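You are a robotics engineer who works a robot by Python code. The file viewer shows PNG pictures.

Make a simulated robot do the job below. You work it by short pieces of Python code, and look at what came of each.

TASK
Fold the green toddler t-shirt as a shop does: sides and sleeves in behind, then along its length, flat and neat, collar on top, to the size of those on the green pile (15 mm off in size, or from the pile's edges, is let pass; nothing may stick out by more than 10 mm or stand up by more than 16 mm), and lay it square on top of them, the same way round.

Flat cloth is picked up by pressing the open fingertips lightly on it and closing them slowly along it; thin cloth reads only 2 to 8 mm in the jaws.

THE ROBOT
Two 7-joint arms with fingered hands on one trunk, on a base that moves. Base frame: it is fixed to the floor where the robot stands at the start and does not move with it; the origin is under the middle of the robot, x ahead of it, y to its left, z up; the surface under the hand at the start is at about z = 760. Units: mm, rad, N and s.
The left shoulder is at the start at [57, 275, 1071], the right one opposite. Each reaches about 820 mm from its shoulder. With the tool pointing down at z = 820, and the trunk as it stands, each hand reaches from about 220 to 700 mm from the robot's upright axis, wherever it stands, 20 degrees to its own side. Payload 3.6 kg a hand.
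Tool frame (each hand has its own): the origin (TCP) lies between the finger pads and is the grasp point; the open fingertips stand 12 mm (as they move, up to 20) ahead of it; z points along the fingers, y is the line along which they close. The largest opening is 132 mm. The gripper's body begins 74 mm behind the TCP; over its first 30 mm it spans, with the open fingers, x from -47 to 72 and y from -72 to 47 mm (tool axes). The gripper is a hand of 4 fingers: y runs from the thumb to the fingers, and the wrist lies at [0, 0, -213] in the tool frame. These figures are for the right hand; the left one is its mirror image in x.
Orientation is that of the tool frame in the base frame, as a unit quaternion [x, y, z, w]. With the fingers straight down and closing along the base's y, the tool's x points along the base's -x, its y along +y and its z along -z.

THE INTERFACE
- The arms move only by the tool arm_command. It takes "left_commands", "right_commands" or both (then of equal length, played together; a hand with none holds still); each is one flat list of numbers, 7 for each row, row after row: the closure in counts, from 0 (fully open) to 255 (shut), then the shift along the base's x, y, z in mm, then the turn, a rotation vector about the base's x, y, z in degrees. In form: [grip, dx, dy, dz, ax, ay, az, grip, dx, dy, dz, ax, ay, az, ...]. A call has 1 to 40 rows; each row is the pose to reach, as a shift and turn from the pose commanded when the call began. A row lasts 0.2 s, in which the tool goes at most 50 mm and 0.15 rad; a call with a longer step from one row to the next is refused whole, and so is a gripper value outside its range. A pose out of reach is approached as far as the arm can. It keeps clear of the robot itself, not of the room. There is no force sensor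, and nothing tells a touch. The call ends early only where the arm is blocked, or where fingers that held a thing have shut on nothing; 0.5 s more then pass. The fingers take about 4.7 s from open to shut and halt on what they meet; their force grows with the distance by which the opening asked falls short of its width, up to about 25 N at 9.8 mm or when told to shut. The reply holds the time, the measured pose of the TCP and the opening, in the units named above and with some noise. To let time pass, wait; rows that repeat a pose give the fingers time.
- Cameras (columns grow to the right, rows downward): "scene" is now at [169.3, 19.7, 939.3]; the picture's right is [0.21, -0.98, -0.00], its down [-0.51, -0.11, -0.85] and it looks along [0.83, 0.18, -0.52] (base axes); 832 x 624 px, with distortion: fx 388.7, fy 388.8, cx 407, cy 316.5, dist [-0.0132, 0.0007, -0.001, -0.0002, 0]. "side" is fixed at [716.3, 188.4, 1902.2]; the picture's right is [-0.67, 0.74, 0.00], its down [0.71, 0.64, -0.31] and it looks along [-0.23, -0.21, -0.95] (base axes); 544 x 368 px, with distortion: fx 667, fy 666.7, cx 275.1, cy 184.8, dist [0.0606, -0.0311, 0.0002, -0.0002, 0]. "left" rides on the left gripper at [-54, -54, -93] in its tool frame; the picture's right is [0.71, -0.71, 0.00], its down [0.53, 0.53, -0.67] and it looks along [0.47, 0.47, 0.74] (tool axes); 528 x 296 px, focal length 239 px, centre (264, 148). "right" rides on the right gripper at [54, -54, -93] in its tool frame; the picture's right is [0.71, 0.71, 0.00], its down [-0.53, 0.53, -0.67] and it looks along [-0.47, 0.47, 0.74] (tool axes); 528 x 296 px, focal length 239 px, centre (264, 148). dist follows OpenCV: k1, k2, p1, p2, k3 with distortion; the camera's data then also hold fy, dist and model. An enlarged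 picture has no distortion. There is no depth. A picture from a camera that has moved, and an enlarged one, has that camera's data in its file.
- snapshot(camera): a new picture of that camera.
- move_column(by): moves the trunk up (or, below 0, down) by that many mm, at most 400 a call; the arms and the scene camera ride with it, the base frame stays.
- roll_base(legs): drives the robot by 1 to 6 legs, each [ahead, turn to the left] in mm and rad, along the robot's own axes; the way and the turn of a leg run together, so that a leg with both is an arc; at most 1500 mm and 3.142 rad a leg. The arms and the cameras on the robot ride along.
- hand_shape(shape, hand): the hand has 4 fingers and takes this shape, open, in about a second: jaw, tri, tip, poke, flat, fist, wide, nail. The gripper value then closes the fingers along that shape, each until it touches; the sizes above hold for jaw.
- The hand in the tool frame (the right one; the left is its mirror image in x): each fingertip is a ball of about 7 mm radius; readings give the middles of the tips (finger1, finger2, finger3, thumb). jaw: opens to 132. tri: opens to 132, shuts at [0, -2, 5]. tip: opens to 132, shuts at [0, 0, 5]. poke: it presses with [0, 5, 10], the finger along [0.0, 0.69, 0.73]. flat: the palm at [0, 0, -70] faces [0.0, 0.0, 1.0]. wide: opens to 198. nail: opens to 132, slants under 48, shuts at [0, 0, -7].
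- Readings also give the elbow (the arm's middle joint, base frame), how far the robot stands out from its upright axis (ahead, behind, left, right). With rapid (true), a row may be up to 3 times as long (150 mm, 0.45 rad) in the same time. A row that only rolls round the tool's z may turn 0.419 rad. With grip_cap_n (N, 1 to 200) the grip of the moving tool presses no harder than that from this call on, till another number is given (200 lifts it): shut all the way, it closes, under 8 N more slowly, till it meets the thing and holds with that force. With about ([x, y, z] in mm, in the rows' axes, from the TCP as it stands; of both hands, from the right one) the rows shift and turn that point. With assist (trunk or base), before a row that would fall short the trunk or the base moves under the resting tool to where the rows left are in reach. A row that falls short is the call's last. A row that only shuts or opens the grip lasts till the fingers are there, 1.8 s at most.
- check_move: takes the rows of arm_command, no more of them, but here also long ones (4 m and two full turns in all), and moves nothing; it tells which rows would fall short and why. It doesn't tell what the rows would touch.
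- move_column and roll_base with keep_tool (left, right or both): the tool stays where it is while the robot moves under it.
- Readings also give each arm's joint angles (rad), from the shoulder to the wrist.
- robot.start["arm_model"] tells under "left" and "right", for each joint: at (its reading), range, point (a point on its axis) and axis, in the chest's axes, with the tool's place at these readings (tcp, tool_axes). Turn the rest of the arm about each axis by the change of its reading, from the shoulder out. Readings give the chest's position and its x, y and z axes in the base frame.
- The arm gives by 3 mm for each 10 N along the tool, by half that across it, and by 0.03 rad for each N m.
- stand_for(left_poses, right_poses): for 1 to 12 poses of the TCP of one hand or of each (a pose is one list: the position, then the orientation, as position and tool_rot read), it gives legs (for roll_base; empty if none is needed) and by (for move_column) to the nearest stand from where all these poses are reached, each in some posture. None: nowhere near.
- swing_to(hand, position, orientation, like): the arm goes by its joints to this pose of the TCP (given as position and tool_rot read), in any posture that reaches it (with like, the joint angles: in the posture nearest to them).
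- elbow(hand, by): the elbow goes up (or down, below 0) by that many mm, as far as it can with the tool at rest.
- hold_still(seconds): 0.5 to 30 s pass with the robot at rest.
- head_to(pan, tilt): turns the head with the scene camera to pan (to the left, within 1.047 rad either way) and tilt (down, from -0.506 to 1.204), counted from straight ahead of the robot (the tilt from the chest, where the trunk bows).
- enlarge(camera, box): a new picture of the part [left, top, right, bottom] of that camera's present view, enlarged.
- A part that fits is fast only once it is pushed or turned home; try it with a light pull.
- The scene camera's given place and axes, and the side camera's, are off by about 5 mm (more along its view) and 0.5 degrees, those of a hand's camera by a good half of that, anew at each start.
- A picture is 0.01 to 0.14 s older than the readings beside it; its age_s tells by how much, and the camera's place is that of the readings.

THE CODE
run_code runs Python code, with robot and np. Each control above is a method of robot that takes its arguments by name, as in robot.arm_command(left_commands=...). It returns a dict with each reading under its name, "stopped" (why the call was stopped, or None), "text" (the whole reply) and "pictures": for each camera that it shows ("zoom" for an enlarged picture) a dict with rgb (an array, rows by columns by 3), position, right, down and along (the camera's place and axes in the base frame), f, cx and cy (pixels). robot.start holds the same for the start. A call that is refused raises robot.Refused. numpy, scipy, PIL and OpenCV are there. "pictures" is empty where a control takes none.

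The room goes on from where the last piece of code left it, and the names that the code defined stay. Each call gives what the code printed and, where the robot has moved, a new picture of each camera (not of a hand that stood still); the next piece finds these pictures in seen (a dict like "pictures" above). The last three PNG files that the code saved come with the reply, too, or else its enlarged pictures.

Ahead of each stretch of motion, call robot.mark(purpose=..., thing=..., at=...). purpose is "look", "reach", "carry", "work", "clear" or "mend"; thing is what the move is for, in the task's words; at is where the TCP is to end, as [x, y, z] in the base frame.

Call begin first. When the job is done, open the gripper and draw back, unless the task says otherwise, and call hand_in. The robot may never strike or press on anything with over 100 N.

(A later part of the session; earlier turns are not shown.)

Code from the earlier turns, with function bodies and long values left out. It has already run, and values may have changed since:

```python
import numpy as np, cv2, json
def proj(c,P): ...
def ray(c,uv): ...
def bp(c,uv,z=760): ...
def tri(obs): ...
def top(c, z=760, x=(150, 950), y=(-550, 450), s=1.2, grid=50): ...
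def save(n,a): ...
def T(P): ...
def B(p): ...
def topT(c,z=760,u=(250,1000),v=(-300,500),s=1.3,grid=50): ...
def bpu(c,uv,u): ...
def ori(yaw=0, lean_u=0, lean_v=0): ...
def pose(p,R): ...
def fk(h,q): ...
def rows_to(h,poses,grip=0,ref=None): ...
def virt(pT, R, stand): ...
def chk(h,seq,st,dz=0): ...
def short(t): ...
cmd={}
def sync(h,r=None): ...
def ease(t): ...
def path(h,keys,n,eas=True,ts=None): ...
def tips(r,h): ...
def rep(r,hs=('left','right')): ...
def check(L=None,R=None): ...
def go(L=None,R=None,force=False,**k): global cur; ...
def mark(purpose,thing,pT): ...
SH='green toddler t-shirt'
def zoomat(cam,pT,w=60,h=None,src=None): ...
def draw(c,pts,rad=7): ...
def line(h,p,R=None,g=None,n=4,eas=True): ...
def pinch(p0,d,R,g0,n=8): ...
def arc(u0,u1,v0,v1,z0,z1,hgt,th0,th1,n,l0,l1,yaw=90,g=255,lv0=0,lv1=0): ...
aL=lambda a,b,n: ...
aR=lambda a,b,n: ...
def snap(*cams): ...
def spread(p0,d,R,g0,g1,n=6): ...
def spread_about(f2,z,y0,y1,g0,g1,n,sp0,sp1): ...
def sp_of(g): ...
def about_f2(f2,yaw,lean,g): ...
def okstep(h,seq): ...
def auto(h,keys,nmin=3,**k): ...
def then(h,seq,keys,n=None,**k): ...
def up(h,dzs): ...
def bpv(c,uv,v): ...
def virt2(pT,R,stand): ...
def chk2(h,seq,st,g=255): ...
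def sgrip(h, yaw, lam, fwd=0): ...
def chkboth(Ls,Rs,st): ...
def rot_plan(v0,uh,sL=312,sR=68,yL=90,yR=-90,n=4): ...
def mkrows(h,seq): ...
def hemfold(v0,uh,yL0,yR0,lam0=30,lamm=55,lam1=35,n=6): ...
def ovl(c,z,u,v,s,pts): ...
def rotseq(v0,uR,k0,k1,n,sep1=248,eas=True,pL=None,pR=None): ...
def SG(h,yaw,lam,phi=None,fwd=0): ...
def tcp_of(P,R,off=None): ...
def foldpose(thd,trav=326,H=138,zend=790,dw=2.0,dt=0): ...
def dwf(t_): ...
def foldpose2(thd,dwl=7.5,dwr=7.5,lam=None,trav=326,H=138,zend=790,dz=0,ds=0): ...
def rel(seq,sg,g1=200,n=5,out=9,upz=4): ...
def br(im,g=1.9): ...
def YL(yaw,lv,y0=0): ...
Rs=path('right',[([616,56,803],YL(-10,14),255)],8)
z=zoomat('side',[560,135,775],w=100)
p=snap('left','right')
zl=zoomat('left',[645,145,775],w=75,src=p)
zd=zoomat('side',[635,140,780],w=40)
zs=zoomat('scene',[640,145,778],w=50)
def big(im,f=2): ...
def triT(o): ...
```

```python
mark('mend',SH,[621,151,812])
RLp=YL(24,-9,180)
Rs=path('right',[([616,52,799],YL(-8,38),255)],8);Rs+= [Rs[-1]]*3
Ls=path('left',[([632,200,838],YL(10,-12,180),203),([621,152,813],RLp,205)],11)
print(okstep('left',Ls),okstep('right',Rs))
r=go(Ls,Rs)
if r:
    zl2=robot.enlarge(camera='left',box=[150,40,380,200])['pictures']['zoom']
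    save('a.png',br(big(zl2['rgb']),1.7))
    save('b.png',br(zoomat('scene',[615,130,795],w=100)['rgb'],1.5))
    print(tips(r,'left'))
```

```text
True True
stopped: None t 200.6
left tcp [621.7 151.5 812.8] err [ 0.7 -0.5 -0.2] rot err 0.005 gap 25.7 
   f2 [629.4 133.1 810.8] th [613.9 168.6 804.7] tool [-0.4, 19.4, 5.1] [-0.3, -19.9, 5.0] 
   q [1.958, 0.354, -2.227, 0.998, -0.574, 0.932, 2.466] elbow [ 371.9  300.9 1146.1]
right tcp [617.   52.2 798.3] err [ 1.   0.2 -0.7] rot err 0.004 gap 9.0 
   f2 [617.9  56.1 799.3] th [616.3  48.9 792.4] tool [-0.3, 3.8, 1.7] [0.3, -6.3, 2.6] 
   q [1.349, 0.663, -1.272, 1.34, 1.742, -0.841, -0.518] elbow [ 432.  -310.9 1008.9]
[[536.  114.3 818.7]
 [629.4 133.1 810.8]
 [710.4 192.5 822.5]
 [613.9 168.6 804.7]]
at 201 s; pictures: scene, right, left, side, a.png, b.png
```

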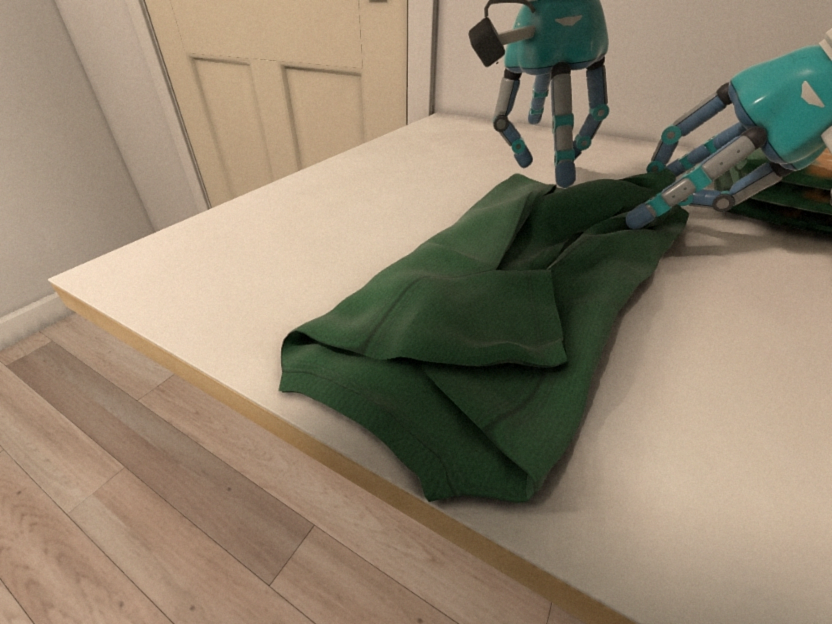

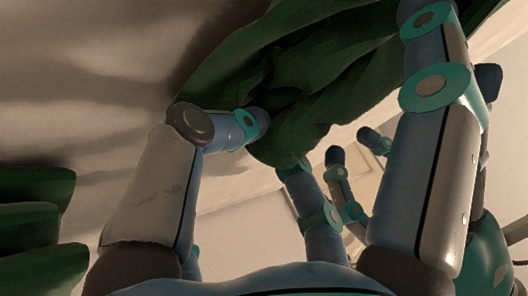

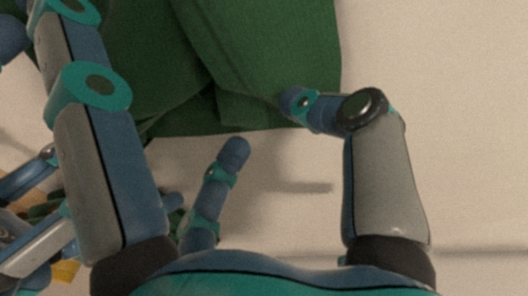

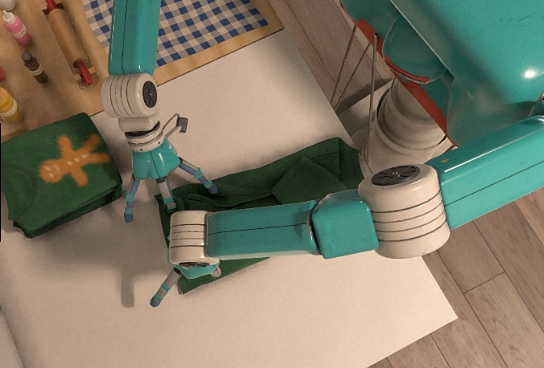

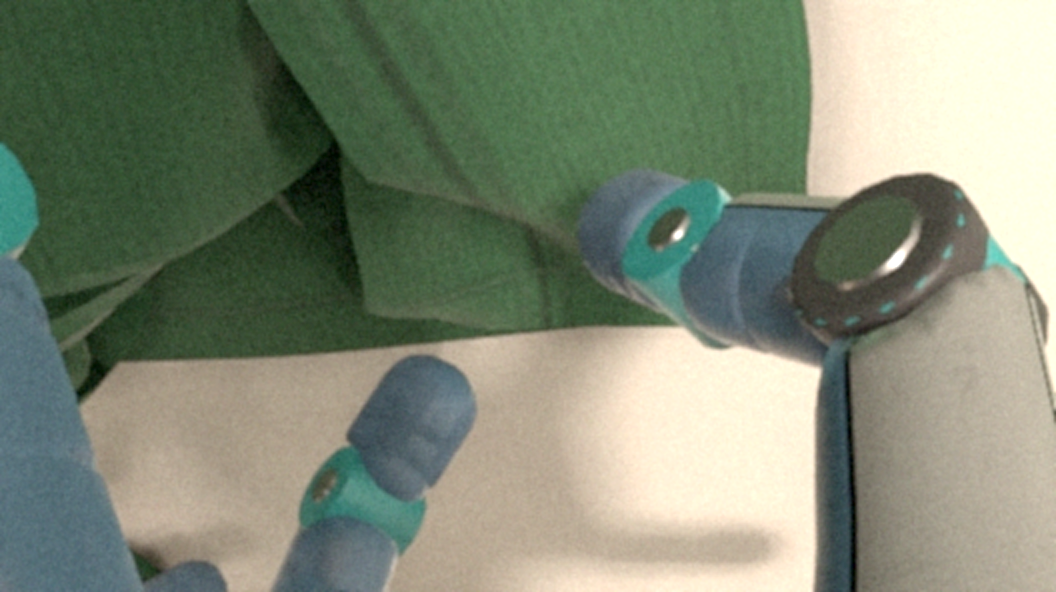

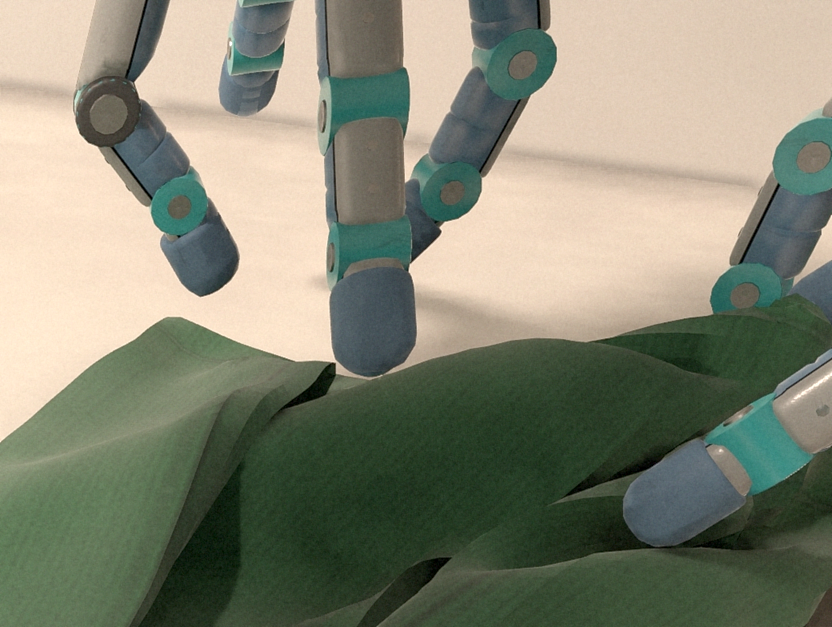

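```python
print('seam end',triT([(zl,(297.5,167.5)),(zl2,(274,163))]))
print('kink',triT([(zl,(172,181)),(zl2,(183,156))]))
print('crest',triT([(zl,(88,124)),(zl2,(183,90))]))
print('seam at crest',triT([(zl,(150,116)),(zl2,(242,103))]))
save('a.png',br(ovl(seen['left'],782,(560,690),(90,220),6,tips(r,'left')),1.7))
```

```text
seam end (array([657.5, 136.1, 766.3]), array([0.8, 0.8]))
kink (array([631.9, 111.3, 778.8]), array([1.3, 1.3]))
crest (array([602.9, 129.5, 787.4]), array([0.1, 0.1]))
seam at crest (array([614.1, 143.7, 784.9]), array([0.1, 0.1]))
at 201 s; pictures: a.png
```

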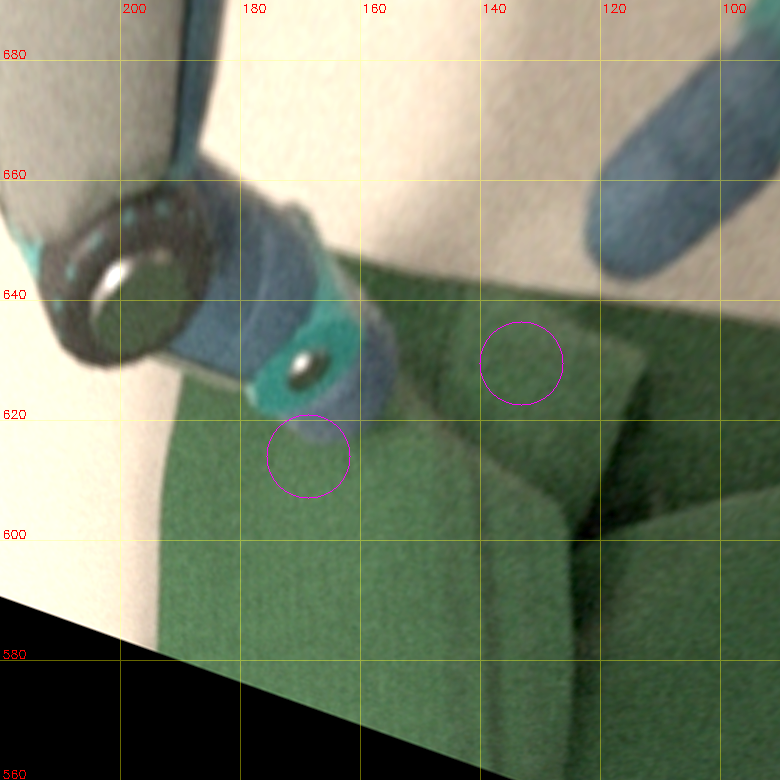

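```python
RLp=YL(26,-3,180)
p0=np.array([613,141,779.5])
mark('mend',SH,p0)
Ls=path('left',[(p0+[1,1,17],RLp,203),(p0,RLp,203)],7,ts=[0.55,1])+pinch(p0,[0,0,-2.5],RLp,203,6)[1:]
r=go(Ls,None)
if r:
    zl2=robot.enlarge(camera='left',box=[150,40,380,200])['pictures']['zoom']
    save('a.png',br(big(zl2['rgb']),1.7))
    save('b.png',br(zoomat('scene',[615,130,795],w=100)['rgb'],1.5))
```

```text
stopped: None t 204.4
left tcp [614.3 140.9 776.6] err [ 1.3 -0.1 -0.4] rot err 0.005 gap 12.9 
   f2 [616.6 136.2 776.5] th [611.1 148.6 774.2] tool [-0.1, 5.2, 0.4] [0.5, -8.5, 2.0] 
   q [1.908, 0.227, -2.276, 0.885, -0.59, 0.993, 2.548] elbow [ 376.2  269.5 1117. ]
at 205 s; pictures: scene, left, side, a.png, b.png
```

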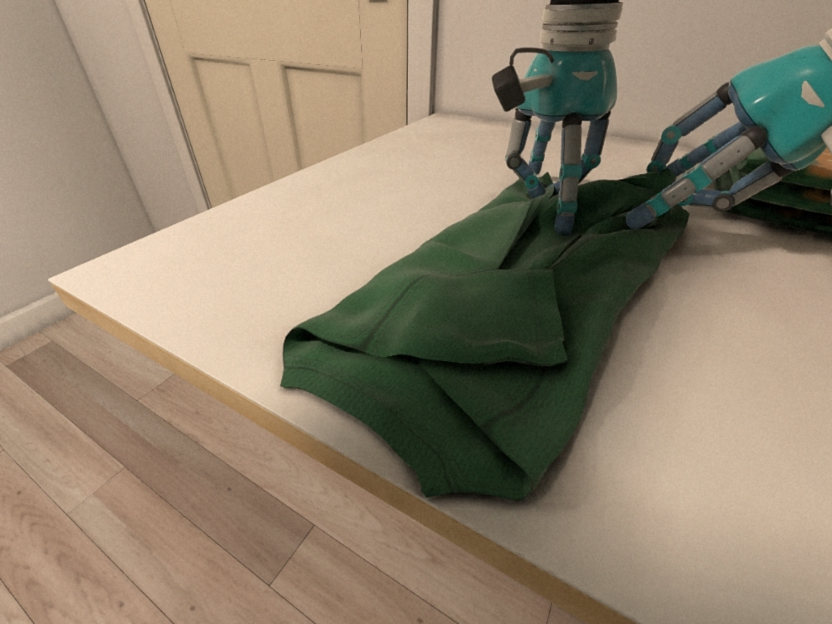

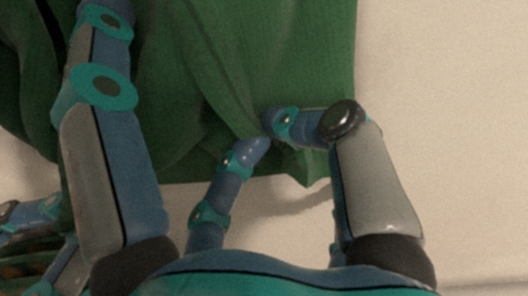

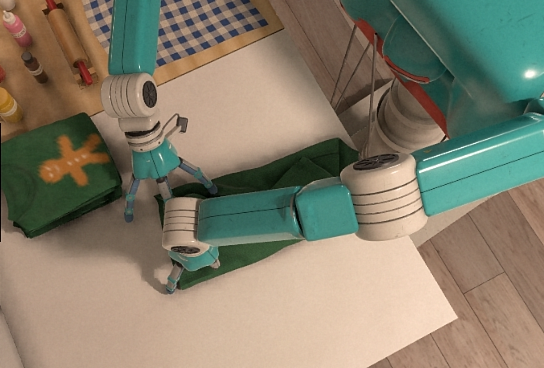

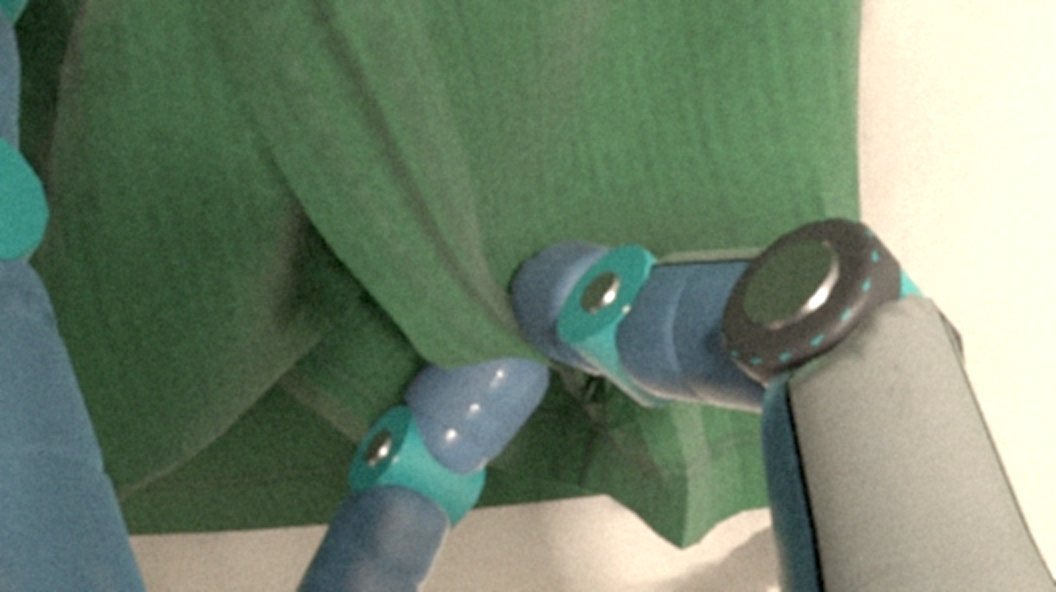

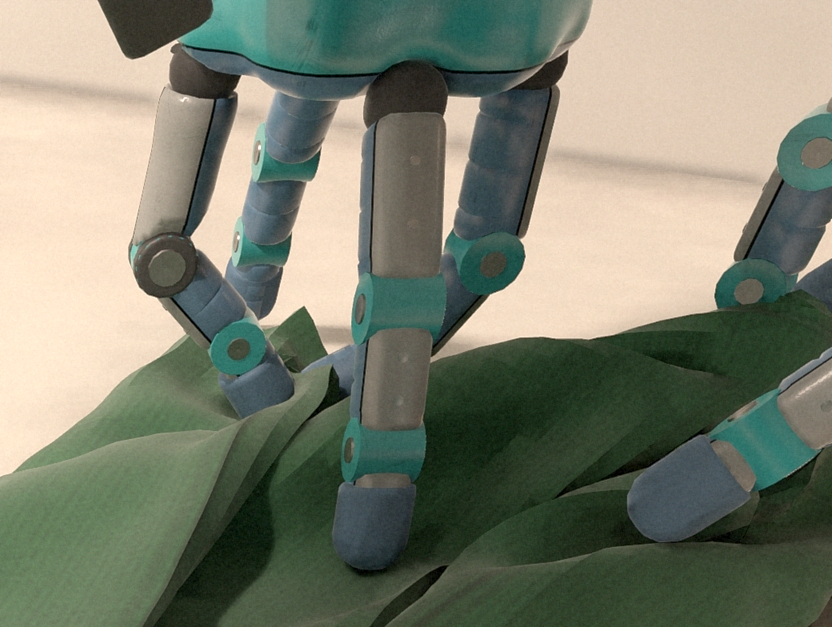

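```python
mark('mend',SH,[604,200,822])
Ls=path('left',[([613,150,800],YL(22,-7,180),255),([604,200,822],YL(10,-28,180),255)],9,ts=[0.35,1])
r=go(Ls,None)
if r:
    save('b.png',br(zoomat('scene',[600,140,795],w=130)['rgb'],1.5))
    z=zoomat('side',[560,135,775],w=100)
    save('a.png',br(topT(z,775,u=(420,700),v=(0,280),s=3,grid=20),1.5))
```

```text
stopped: None t 206.9
left tcp [605.7 200.  821.7] err [ 1.7  0.  -0.3] rot err 0.004 gap 12.9 
   f2 [606.4 195.3 823.8] th [605.  206.6 816. ] tool [-0.1, 5.2, 0.4] [0.5, -8.5, 2.0] 
   q [1.813, 0.716, -2.011, 1.237, -0.55, 0.803, 2.007] elbow [ 353.4  415.4 1134.9]
at 207 s; pictures: scene, left, side, b.png, a.png
```

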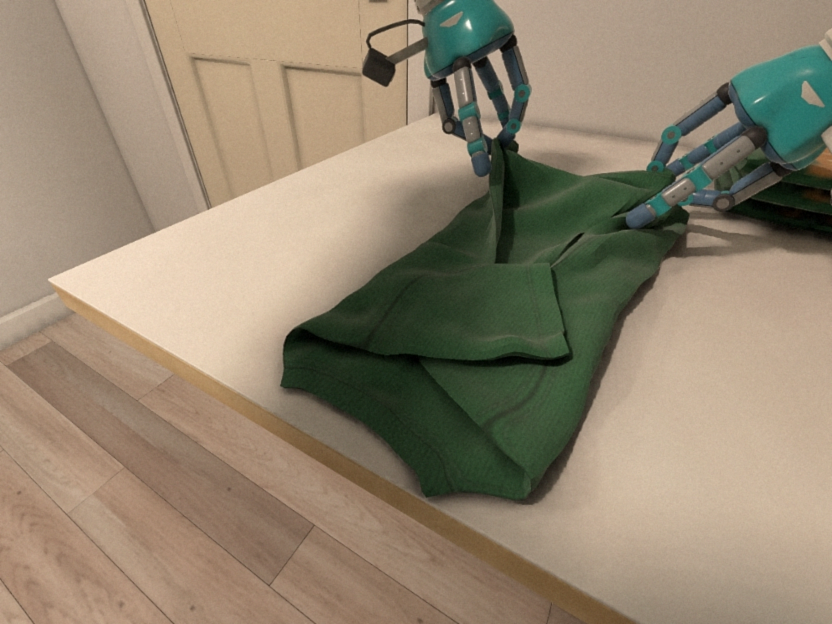

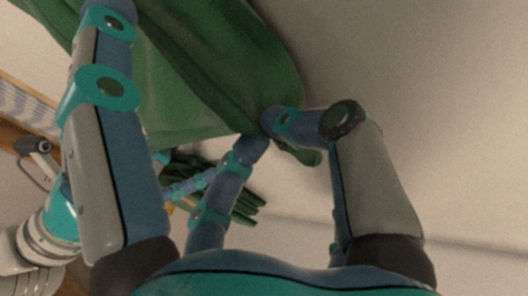

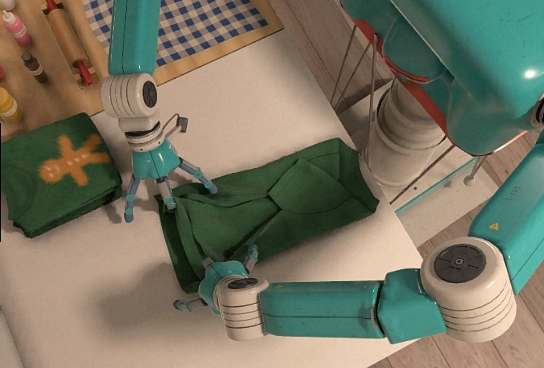

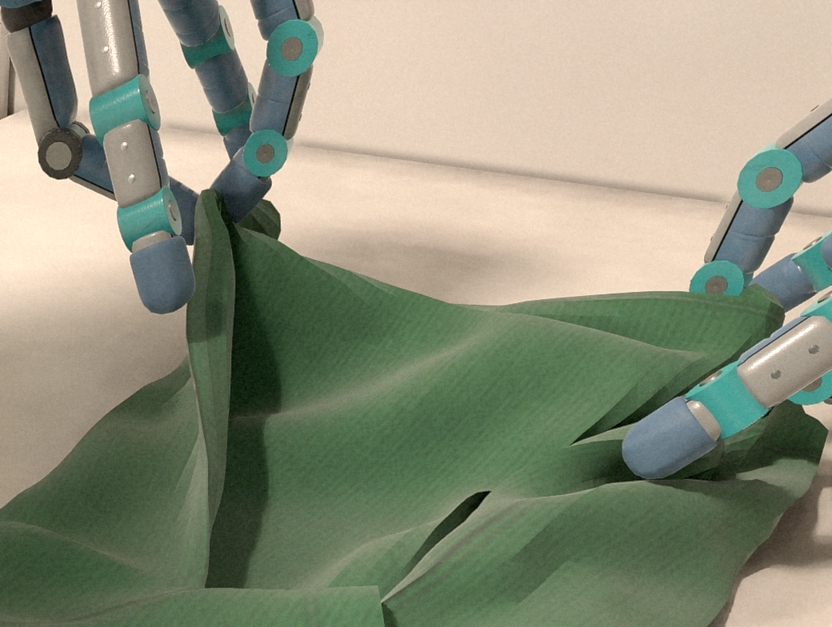

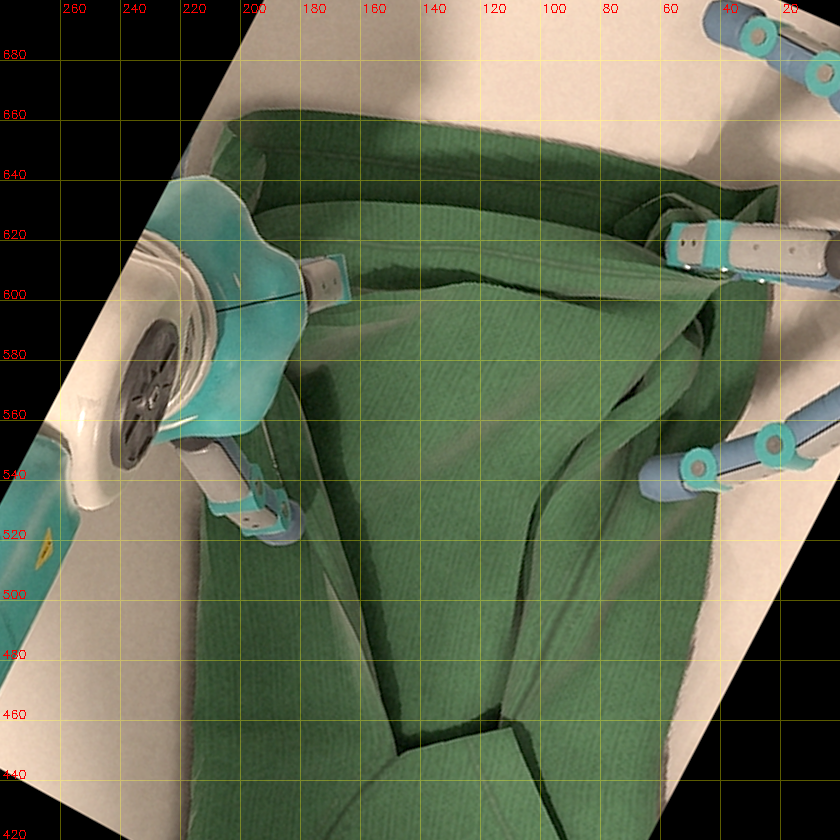

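```python
mark('mend',SH,[630,90,790])
Rs=path('right',[([630,90,790],YL(-18,28),255)],8)
Ls=path('left',[([603,205,817],YL(4,-30,180),255)],8)
r=go(Ls,Rs)
if r:
    save('b.png',br(zoomat('scene',[600,120,795],w=130)['rgb'],1.5))
    z=zoomat('side',[560,135,775],w=100)
    save('a.png',br(topT(z,775,u=(420,700),v=(0,280),s=3,grid=20),1.5))
    save('c.png',br(big(seen['right']['rgb']),1.7))
```

```text
stopped: None t 209.8
left tcp [604.1 204.7 816.2] err [ 1.1 -0.3 -0.8] rot err 0.005 gap 12.9 
   f2 [604.3 200.  818.4] th [604.1 211.1 810.2] tool [-0.1, 5.2, 0.4] [0.5, -8.5, 2.0] 
   q [1.754, 0.719, -1.951, 1.178, -0.536, 0.878, 1.864] elbow [ 354.2  421.3 1119.1]
right tcp [631.   90.  789.4] err [ 1.   0.  -0.6] rot err 0.005 gap 9.0 
   f2 [632.6  93.9 789.7] th [629.4  86.  784.1] tool [-0.3, 3.8, 1.7] [0.3, -6.3, 2.6] 
   q [1.48, 0.48, -1.377, 1.164, 1.623, -0.922, -0.206] elbow [ 441.2 -243.7 1028.2]
at 210 s; pictures: scene, right, left, side, b.png, a.png, c.png
```

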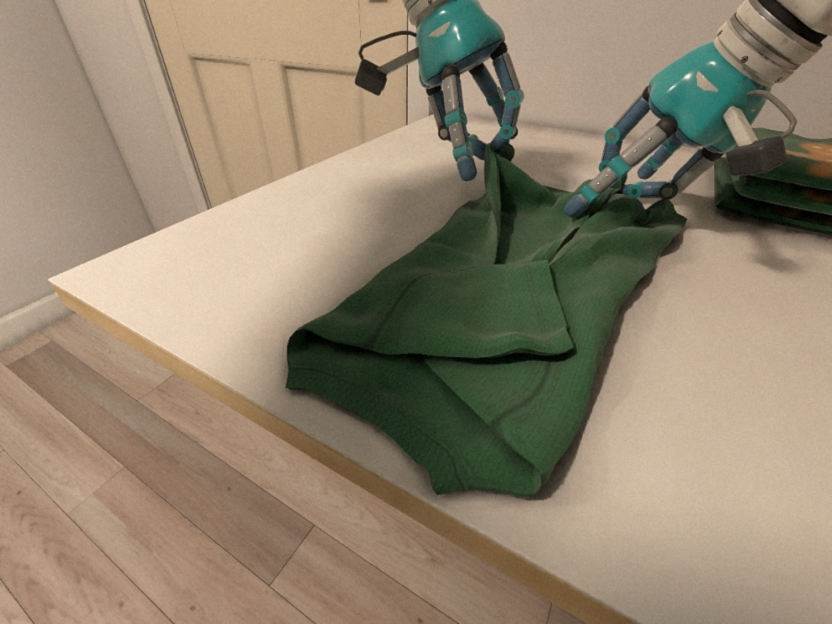

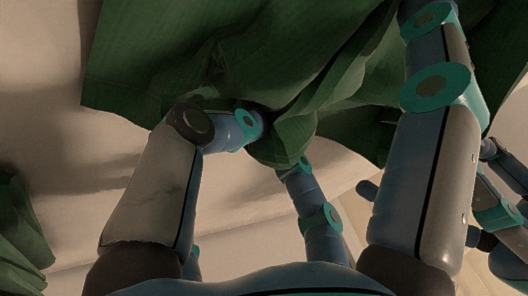

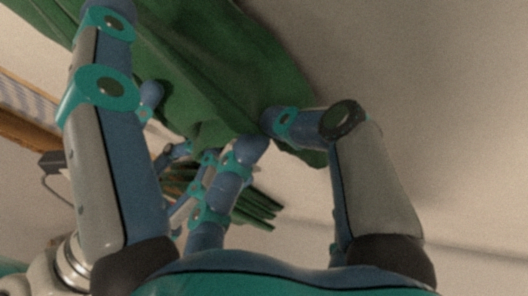

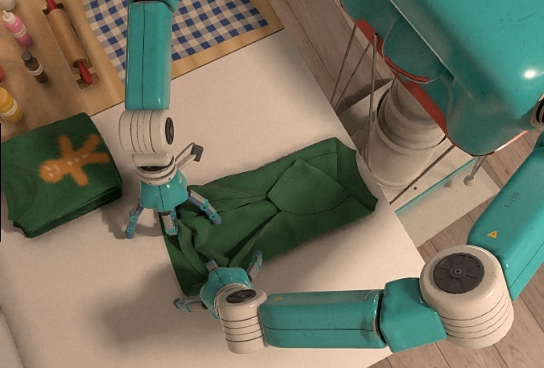

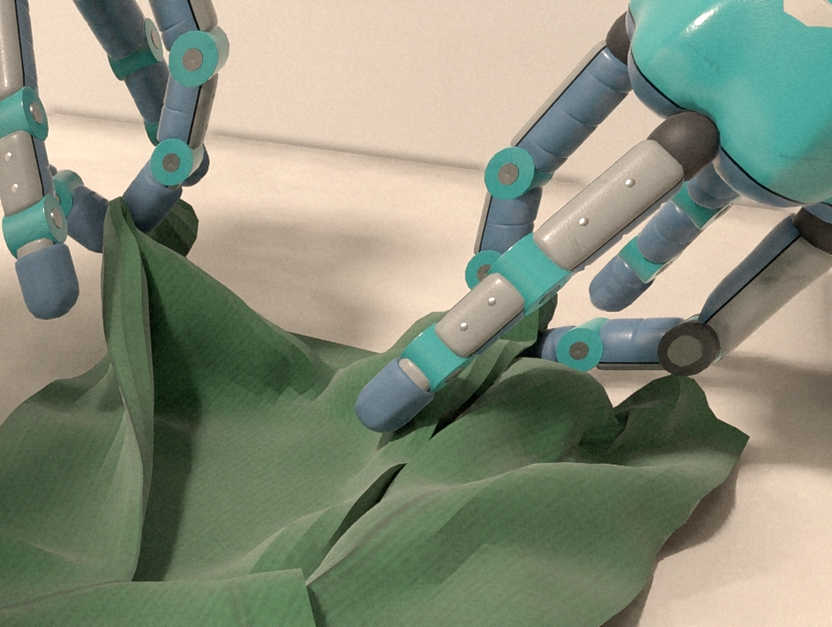

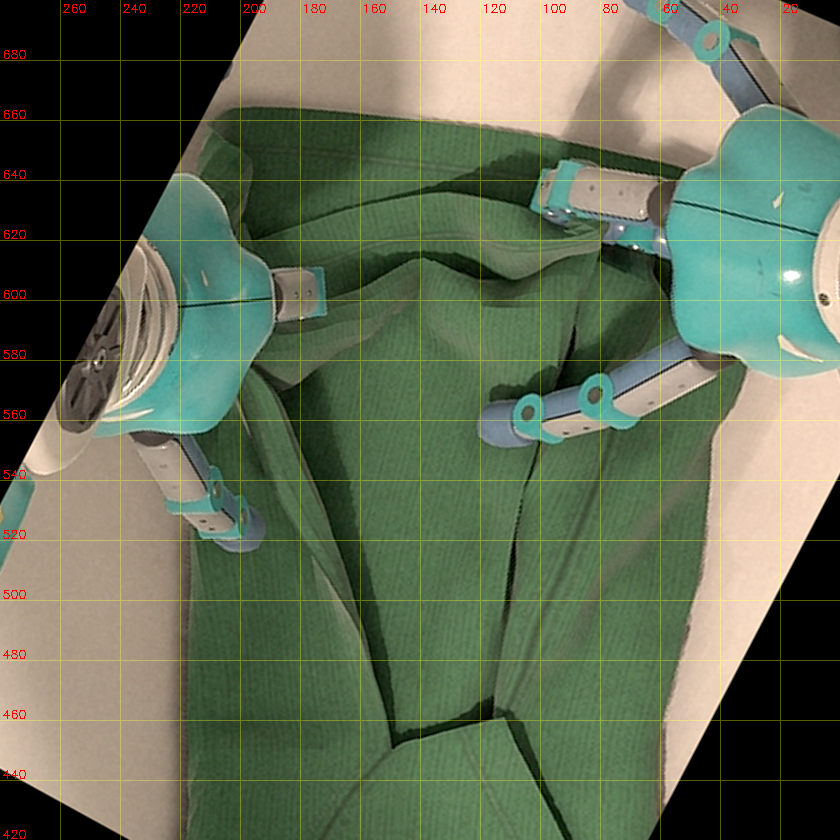

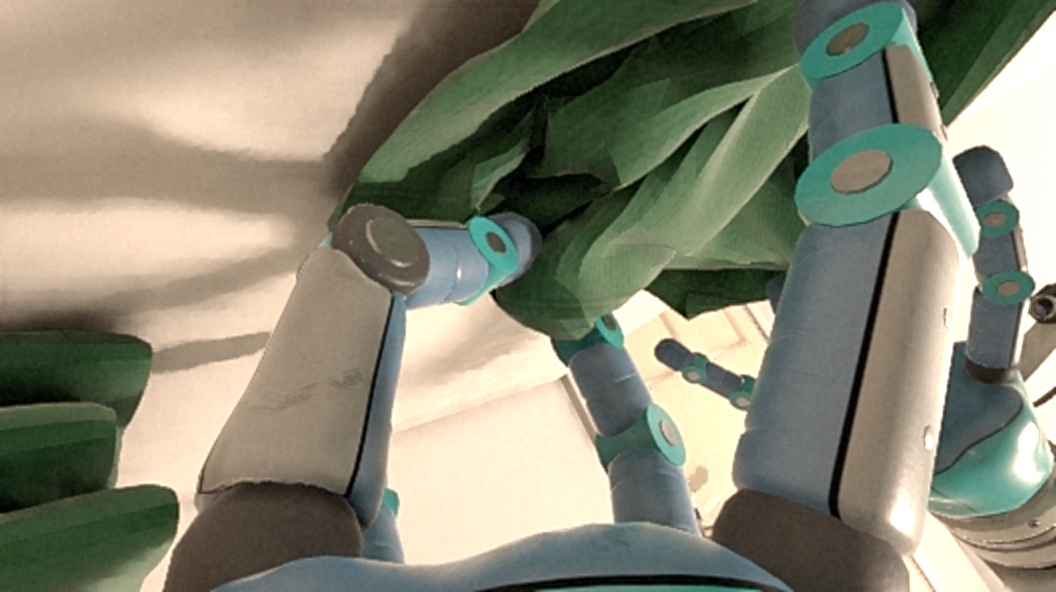

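```python
mark('mend',SH,[622,40,842])
p0,R0,_=cmd['right']
Rs=spread(p0,[8,-2,0],R0,255,212,4)
Rs=then('right',Rs,[([664,82,797],YL(-18,24),205),([655,60,830],YL(-10,16),203),([622,36,842],YL(0,12),203)],12)
r=go(None,Rs)
if r:
    save('b.png',br(zoomat('scene',[600,90,785],w=120)['rgb'],1.5))
    zd=zoomat('side',[590,90,775],w=65)
    save('a.png',br(topT(zd,778,u=(480,700),v=(0,220),s=4,grid=20),1.5))
    zr=robot.enlarge(camera='right',box=[190,0,430,190])['pictures']['zoom']
    save('c.png',br(big(zr['rgb']),1.7))
```

```text
stopped: None t 213.4
right tcp [623.   35.6 841.5] err [ 1.  -0.4 -0.5] rot err 0.002 gap 25.7 
   f2 [622.8  56.2 840.9] th [622.9  16.8 831.5] tool [0.2, 20.0, 4.9] [0.1, -20.5, 5.9] 
   q [1.625, 0.504, -1.384, 1.082, 1.765, -1.309, -0.579] elbow [ 443.9 -236.1 1073.1]
at 213 s; pictures: scene, right, side, b.png, a.png, c.png
```

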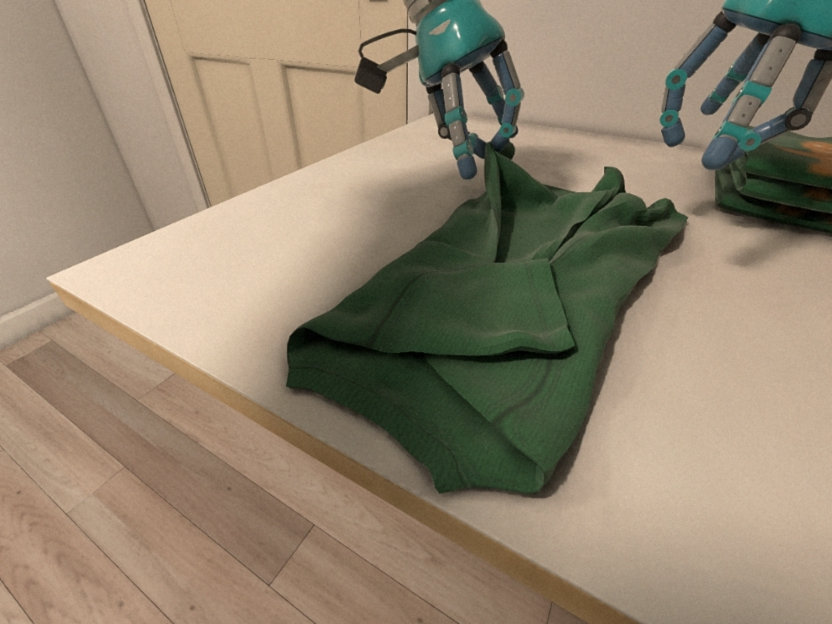

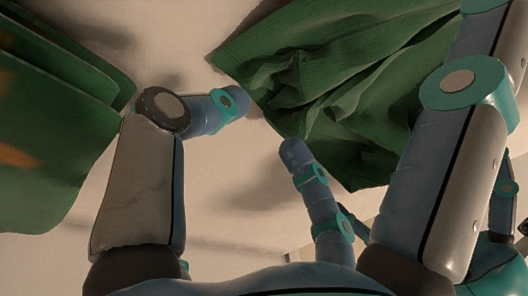

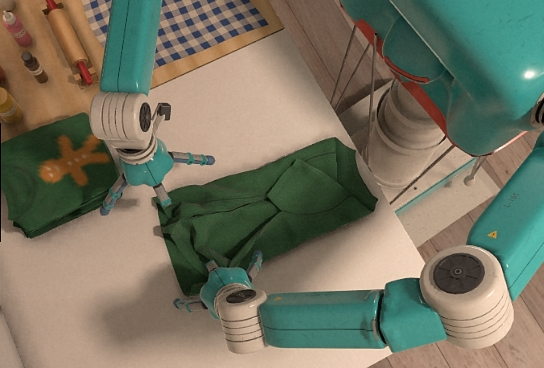

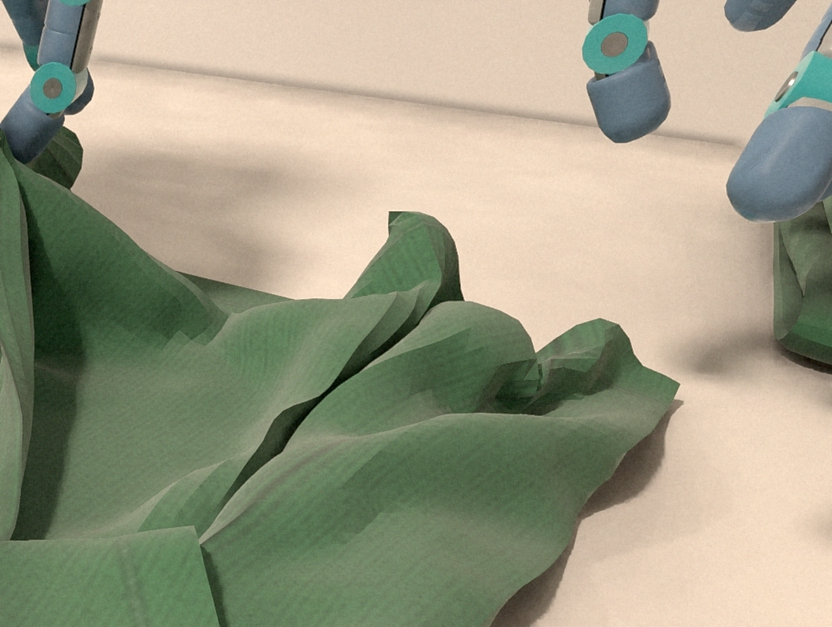

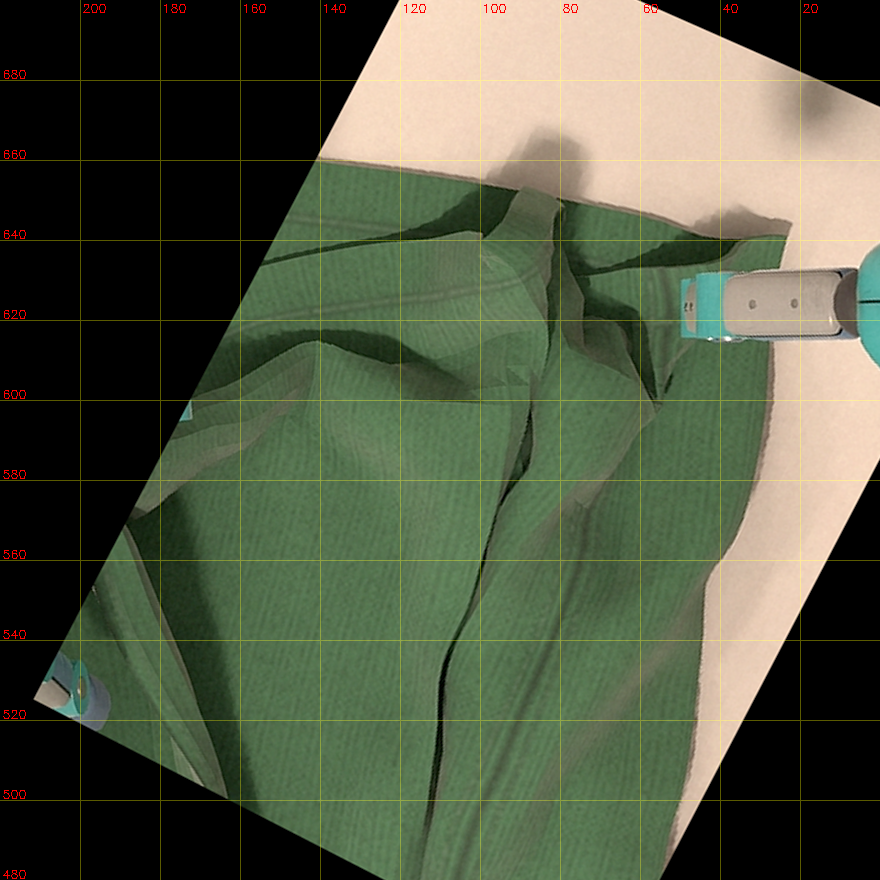

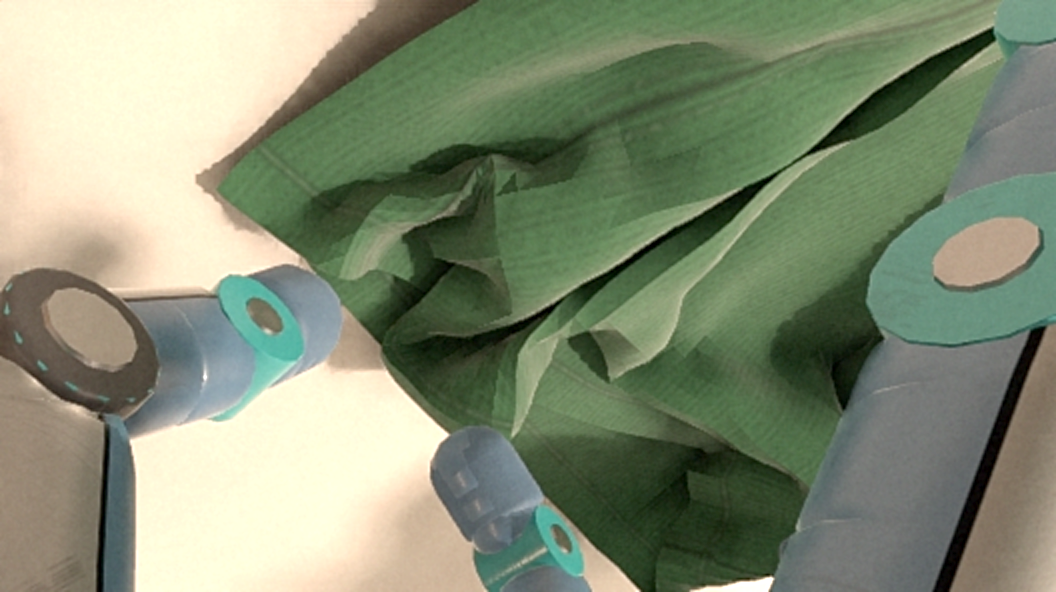

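```python
zs=zoomat('scene',[615,50,778],w=45)
save('a.png',br(zs['rgb'],1.6))
save('b.png',br(big(zd['rgb']),1.6))
print(T(bp(zr,(172,138),780)),T(bp(zr,(246,79),780)),T(bp(zr,(188,106),780)))
for zz in (770,780,790): print(zz,proj(zs,bp(zr,(172,138),zz)),proj(zs,bp(zr,(246,79),zz)),proj(zd,bp(zr,(172,138),zz))*2,proj(zd,bp(zr,(246,79),zz))*2)
```

```text
[633.8  46.3 780. ] [593.  50. 780.] [617.4  40.4 780. ]
770 [383.  307.6] [304.5 451. ] [260.5 330. ] [457.1 253.5]
780 [478.8 244.2] [410.6 377.2] [261.1 283.3] [445.8 211.6]
790 [580.8 176.7] [522.8 299.1] [261.7 235.9] [434.5 169.1]
at 213 s; pictures: a.png, b.png
```

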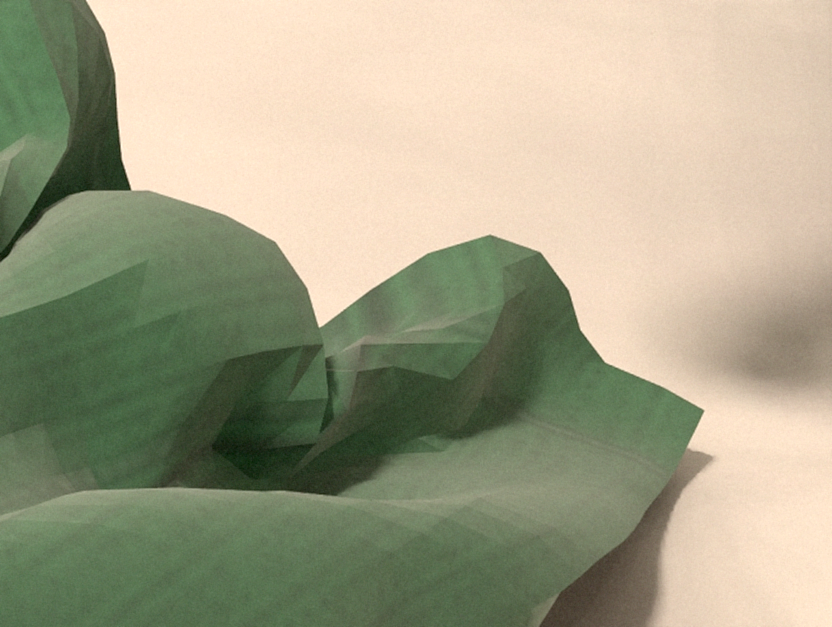

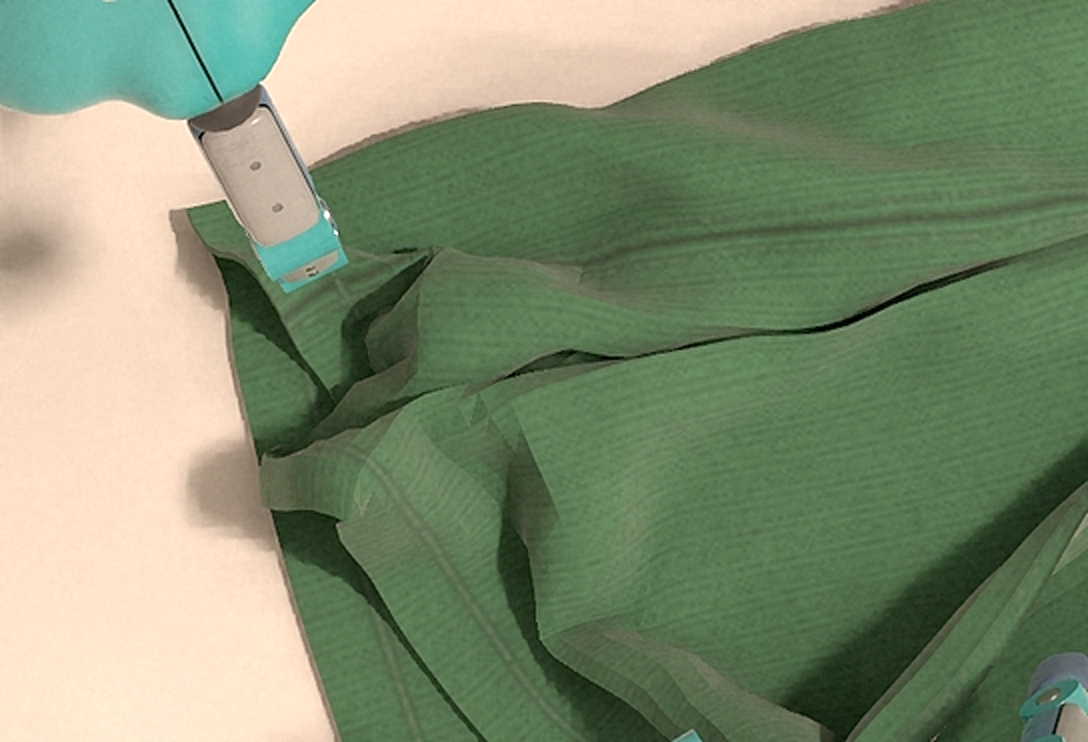

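```python
R0=YL(-3,3)
p0=np.array([620.5,47,778.5])
mark('mend',SH,p0)
Rs=path('right',[(p0+[0,-1,20],YL(-3,5),209),(p0,R0,209)],9,ts=[0.65,1])+pinch(p0,[0,0,-2.5],R0,209,6)[1:]
r=go(None,Rs)
if r:
    zr=robot.enlarge(camera='right',box=[150,30,400,200])['pictures']['zoom']
    save('a.png',br(big(zr['rgb']),1.7))
```

```text
stopped: None t 217.4
right tcp [620.7  46.7 776.2] err [ 0.2 -0.3  0.2] rot err 0.005 gap 13.7 
   f2 [621.1  52.5 774.8] th [620.7  39.9 773.6] tool [-0.1, 5.7, 1.7] [-0.4, -6.9, 2.2] 
   q [1.587, 0.314, -1.463, 0.876, 1.681, -1.337, -0.545] elbow [ 436.6 -184.7 1042.1]
at 217 s; pictures: scene, right, side, a.png
```

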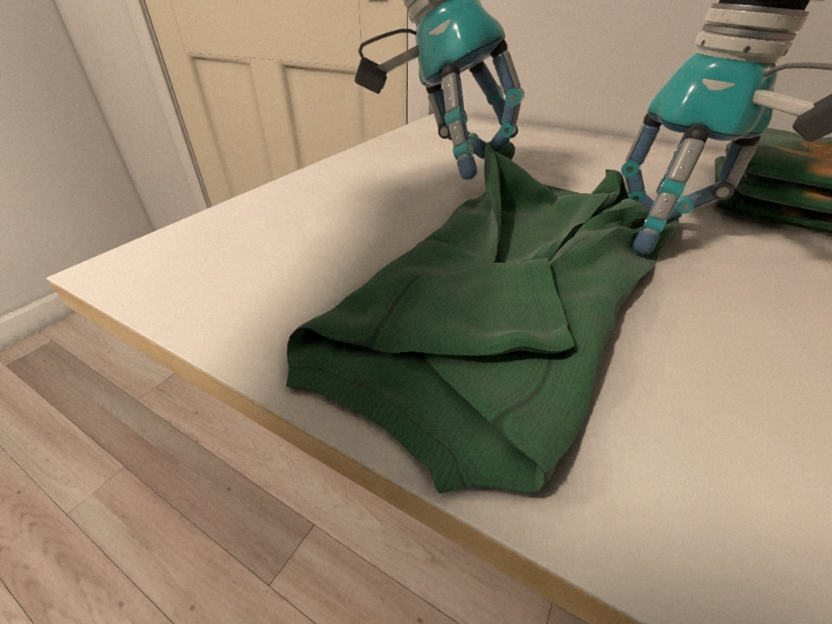

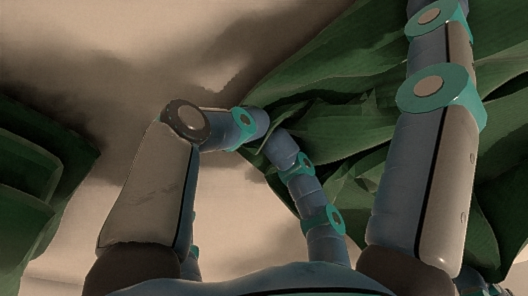

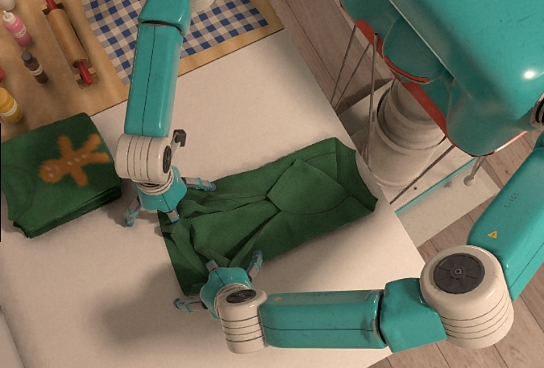

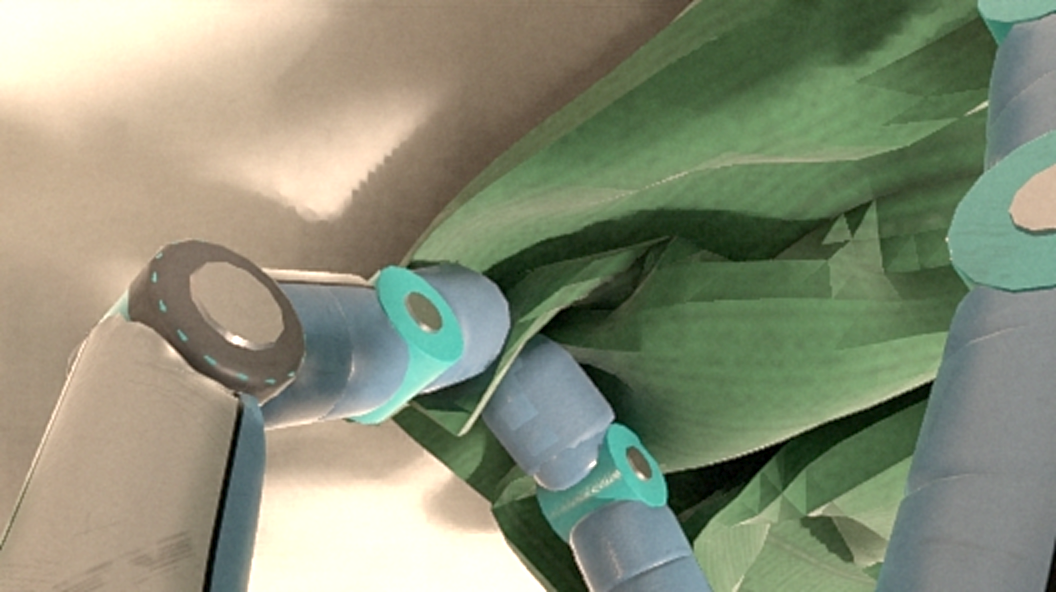

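```python
mark('mend',SH,[581,-17,834])
Rs=path('right',[([617,44,800],YL(-2,10),255),([601,14,828],YL(3,25),255),([581,-17,834],YL(6,36),255)],13,ts=[0.28,0.65,1])
Ls=path('left',[([593,227,826],YL(4,-38,180),255)],13)
r=go(Ls,Rs)
if r:
    save('b.png',br(zoomat('scene',[570,110,795],w=190)['rgb'],1.5))
    z=zoomat('side',[540,115,775],w=120)
    save('a.png',br(topT(z,775,u=(380,700),v=(-50,280),s=2.8,grid=20),1.5))
```

```text
stopped: None t 220.4
left tcp [594.5 227.2 825.5] err [ 1.5  0.2 -0.5] rot err 0.001 gap 12.9 
   f2 [594.7 222.8 828.4] th [594.6 232.7 818.7] tool [-0.1, 5.2, 0.4] [0.5, -8.5, 2.0] 
   q [1.679, 0.843, -1.859, 1.232, -0.471, 0.892, 1.737] elbow [ 336.7  460.5 1106.1]
right tcp [581.7 -17.2 834.1] err [ 0.7 -0.2  0.1] rot err 0.004 gap 13.7 
   f2 [581.2 -11.6 836.1] th [582.5 -21.4 828.3] tool [-0.1, 5.7, 1.7] [-0.4, -6.9, 2.2] 
   q [1.314, 0.859, -1.169, 1.501, 1.895, -1.056, -0.792] elbow [ 416.1 -369.  1022.9]
at 221 s; pictures: scene, right, left, side, b.png, a.png
```

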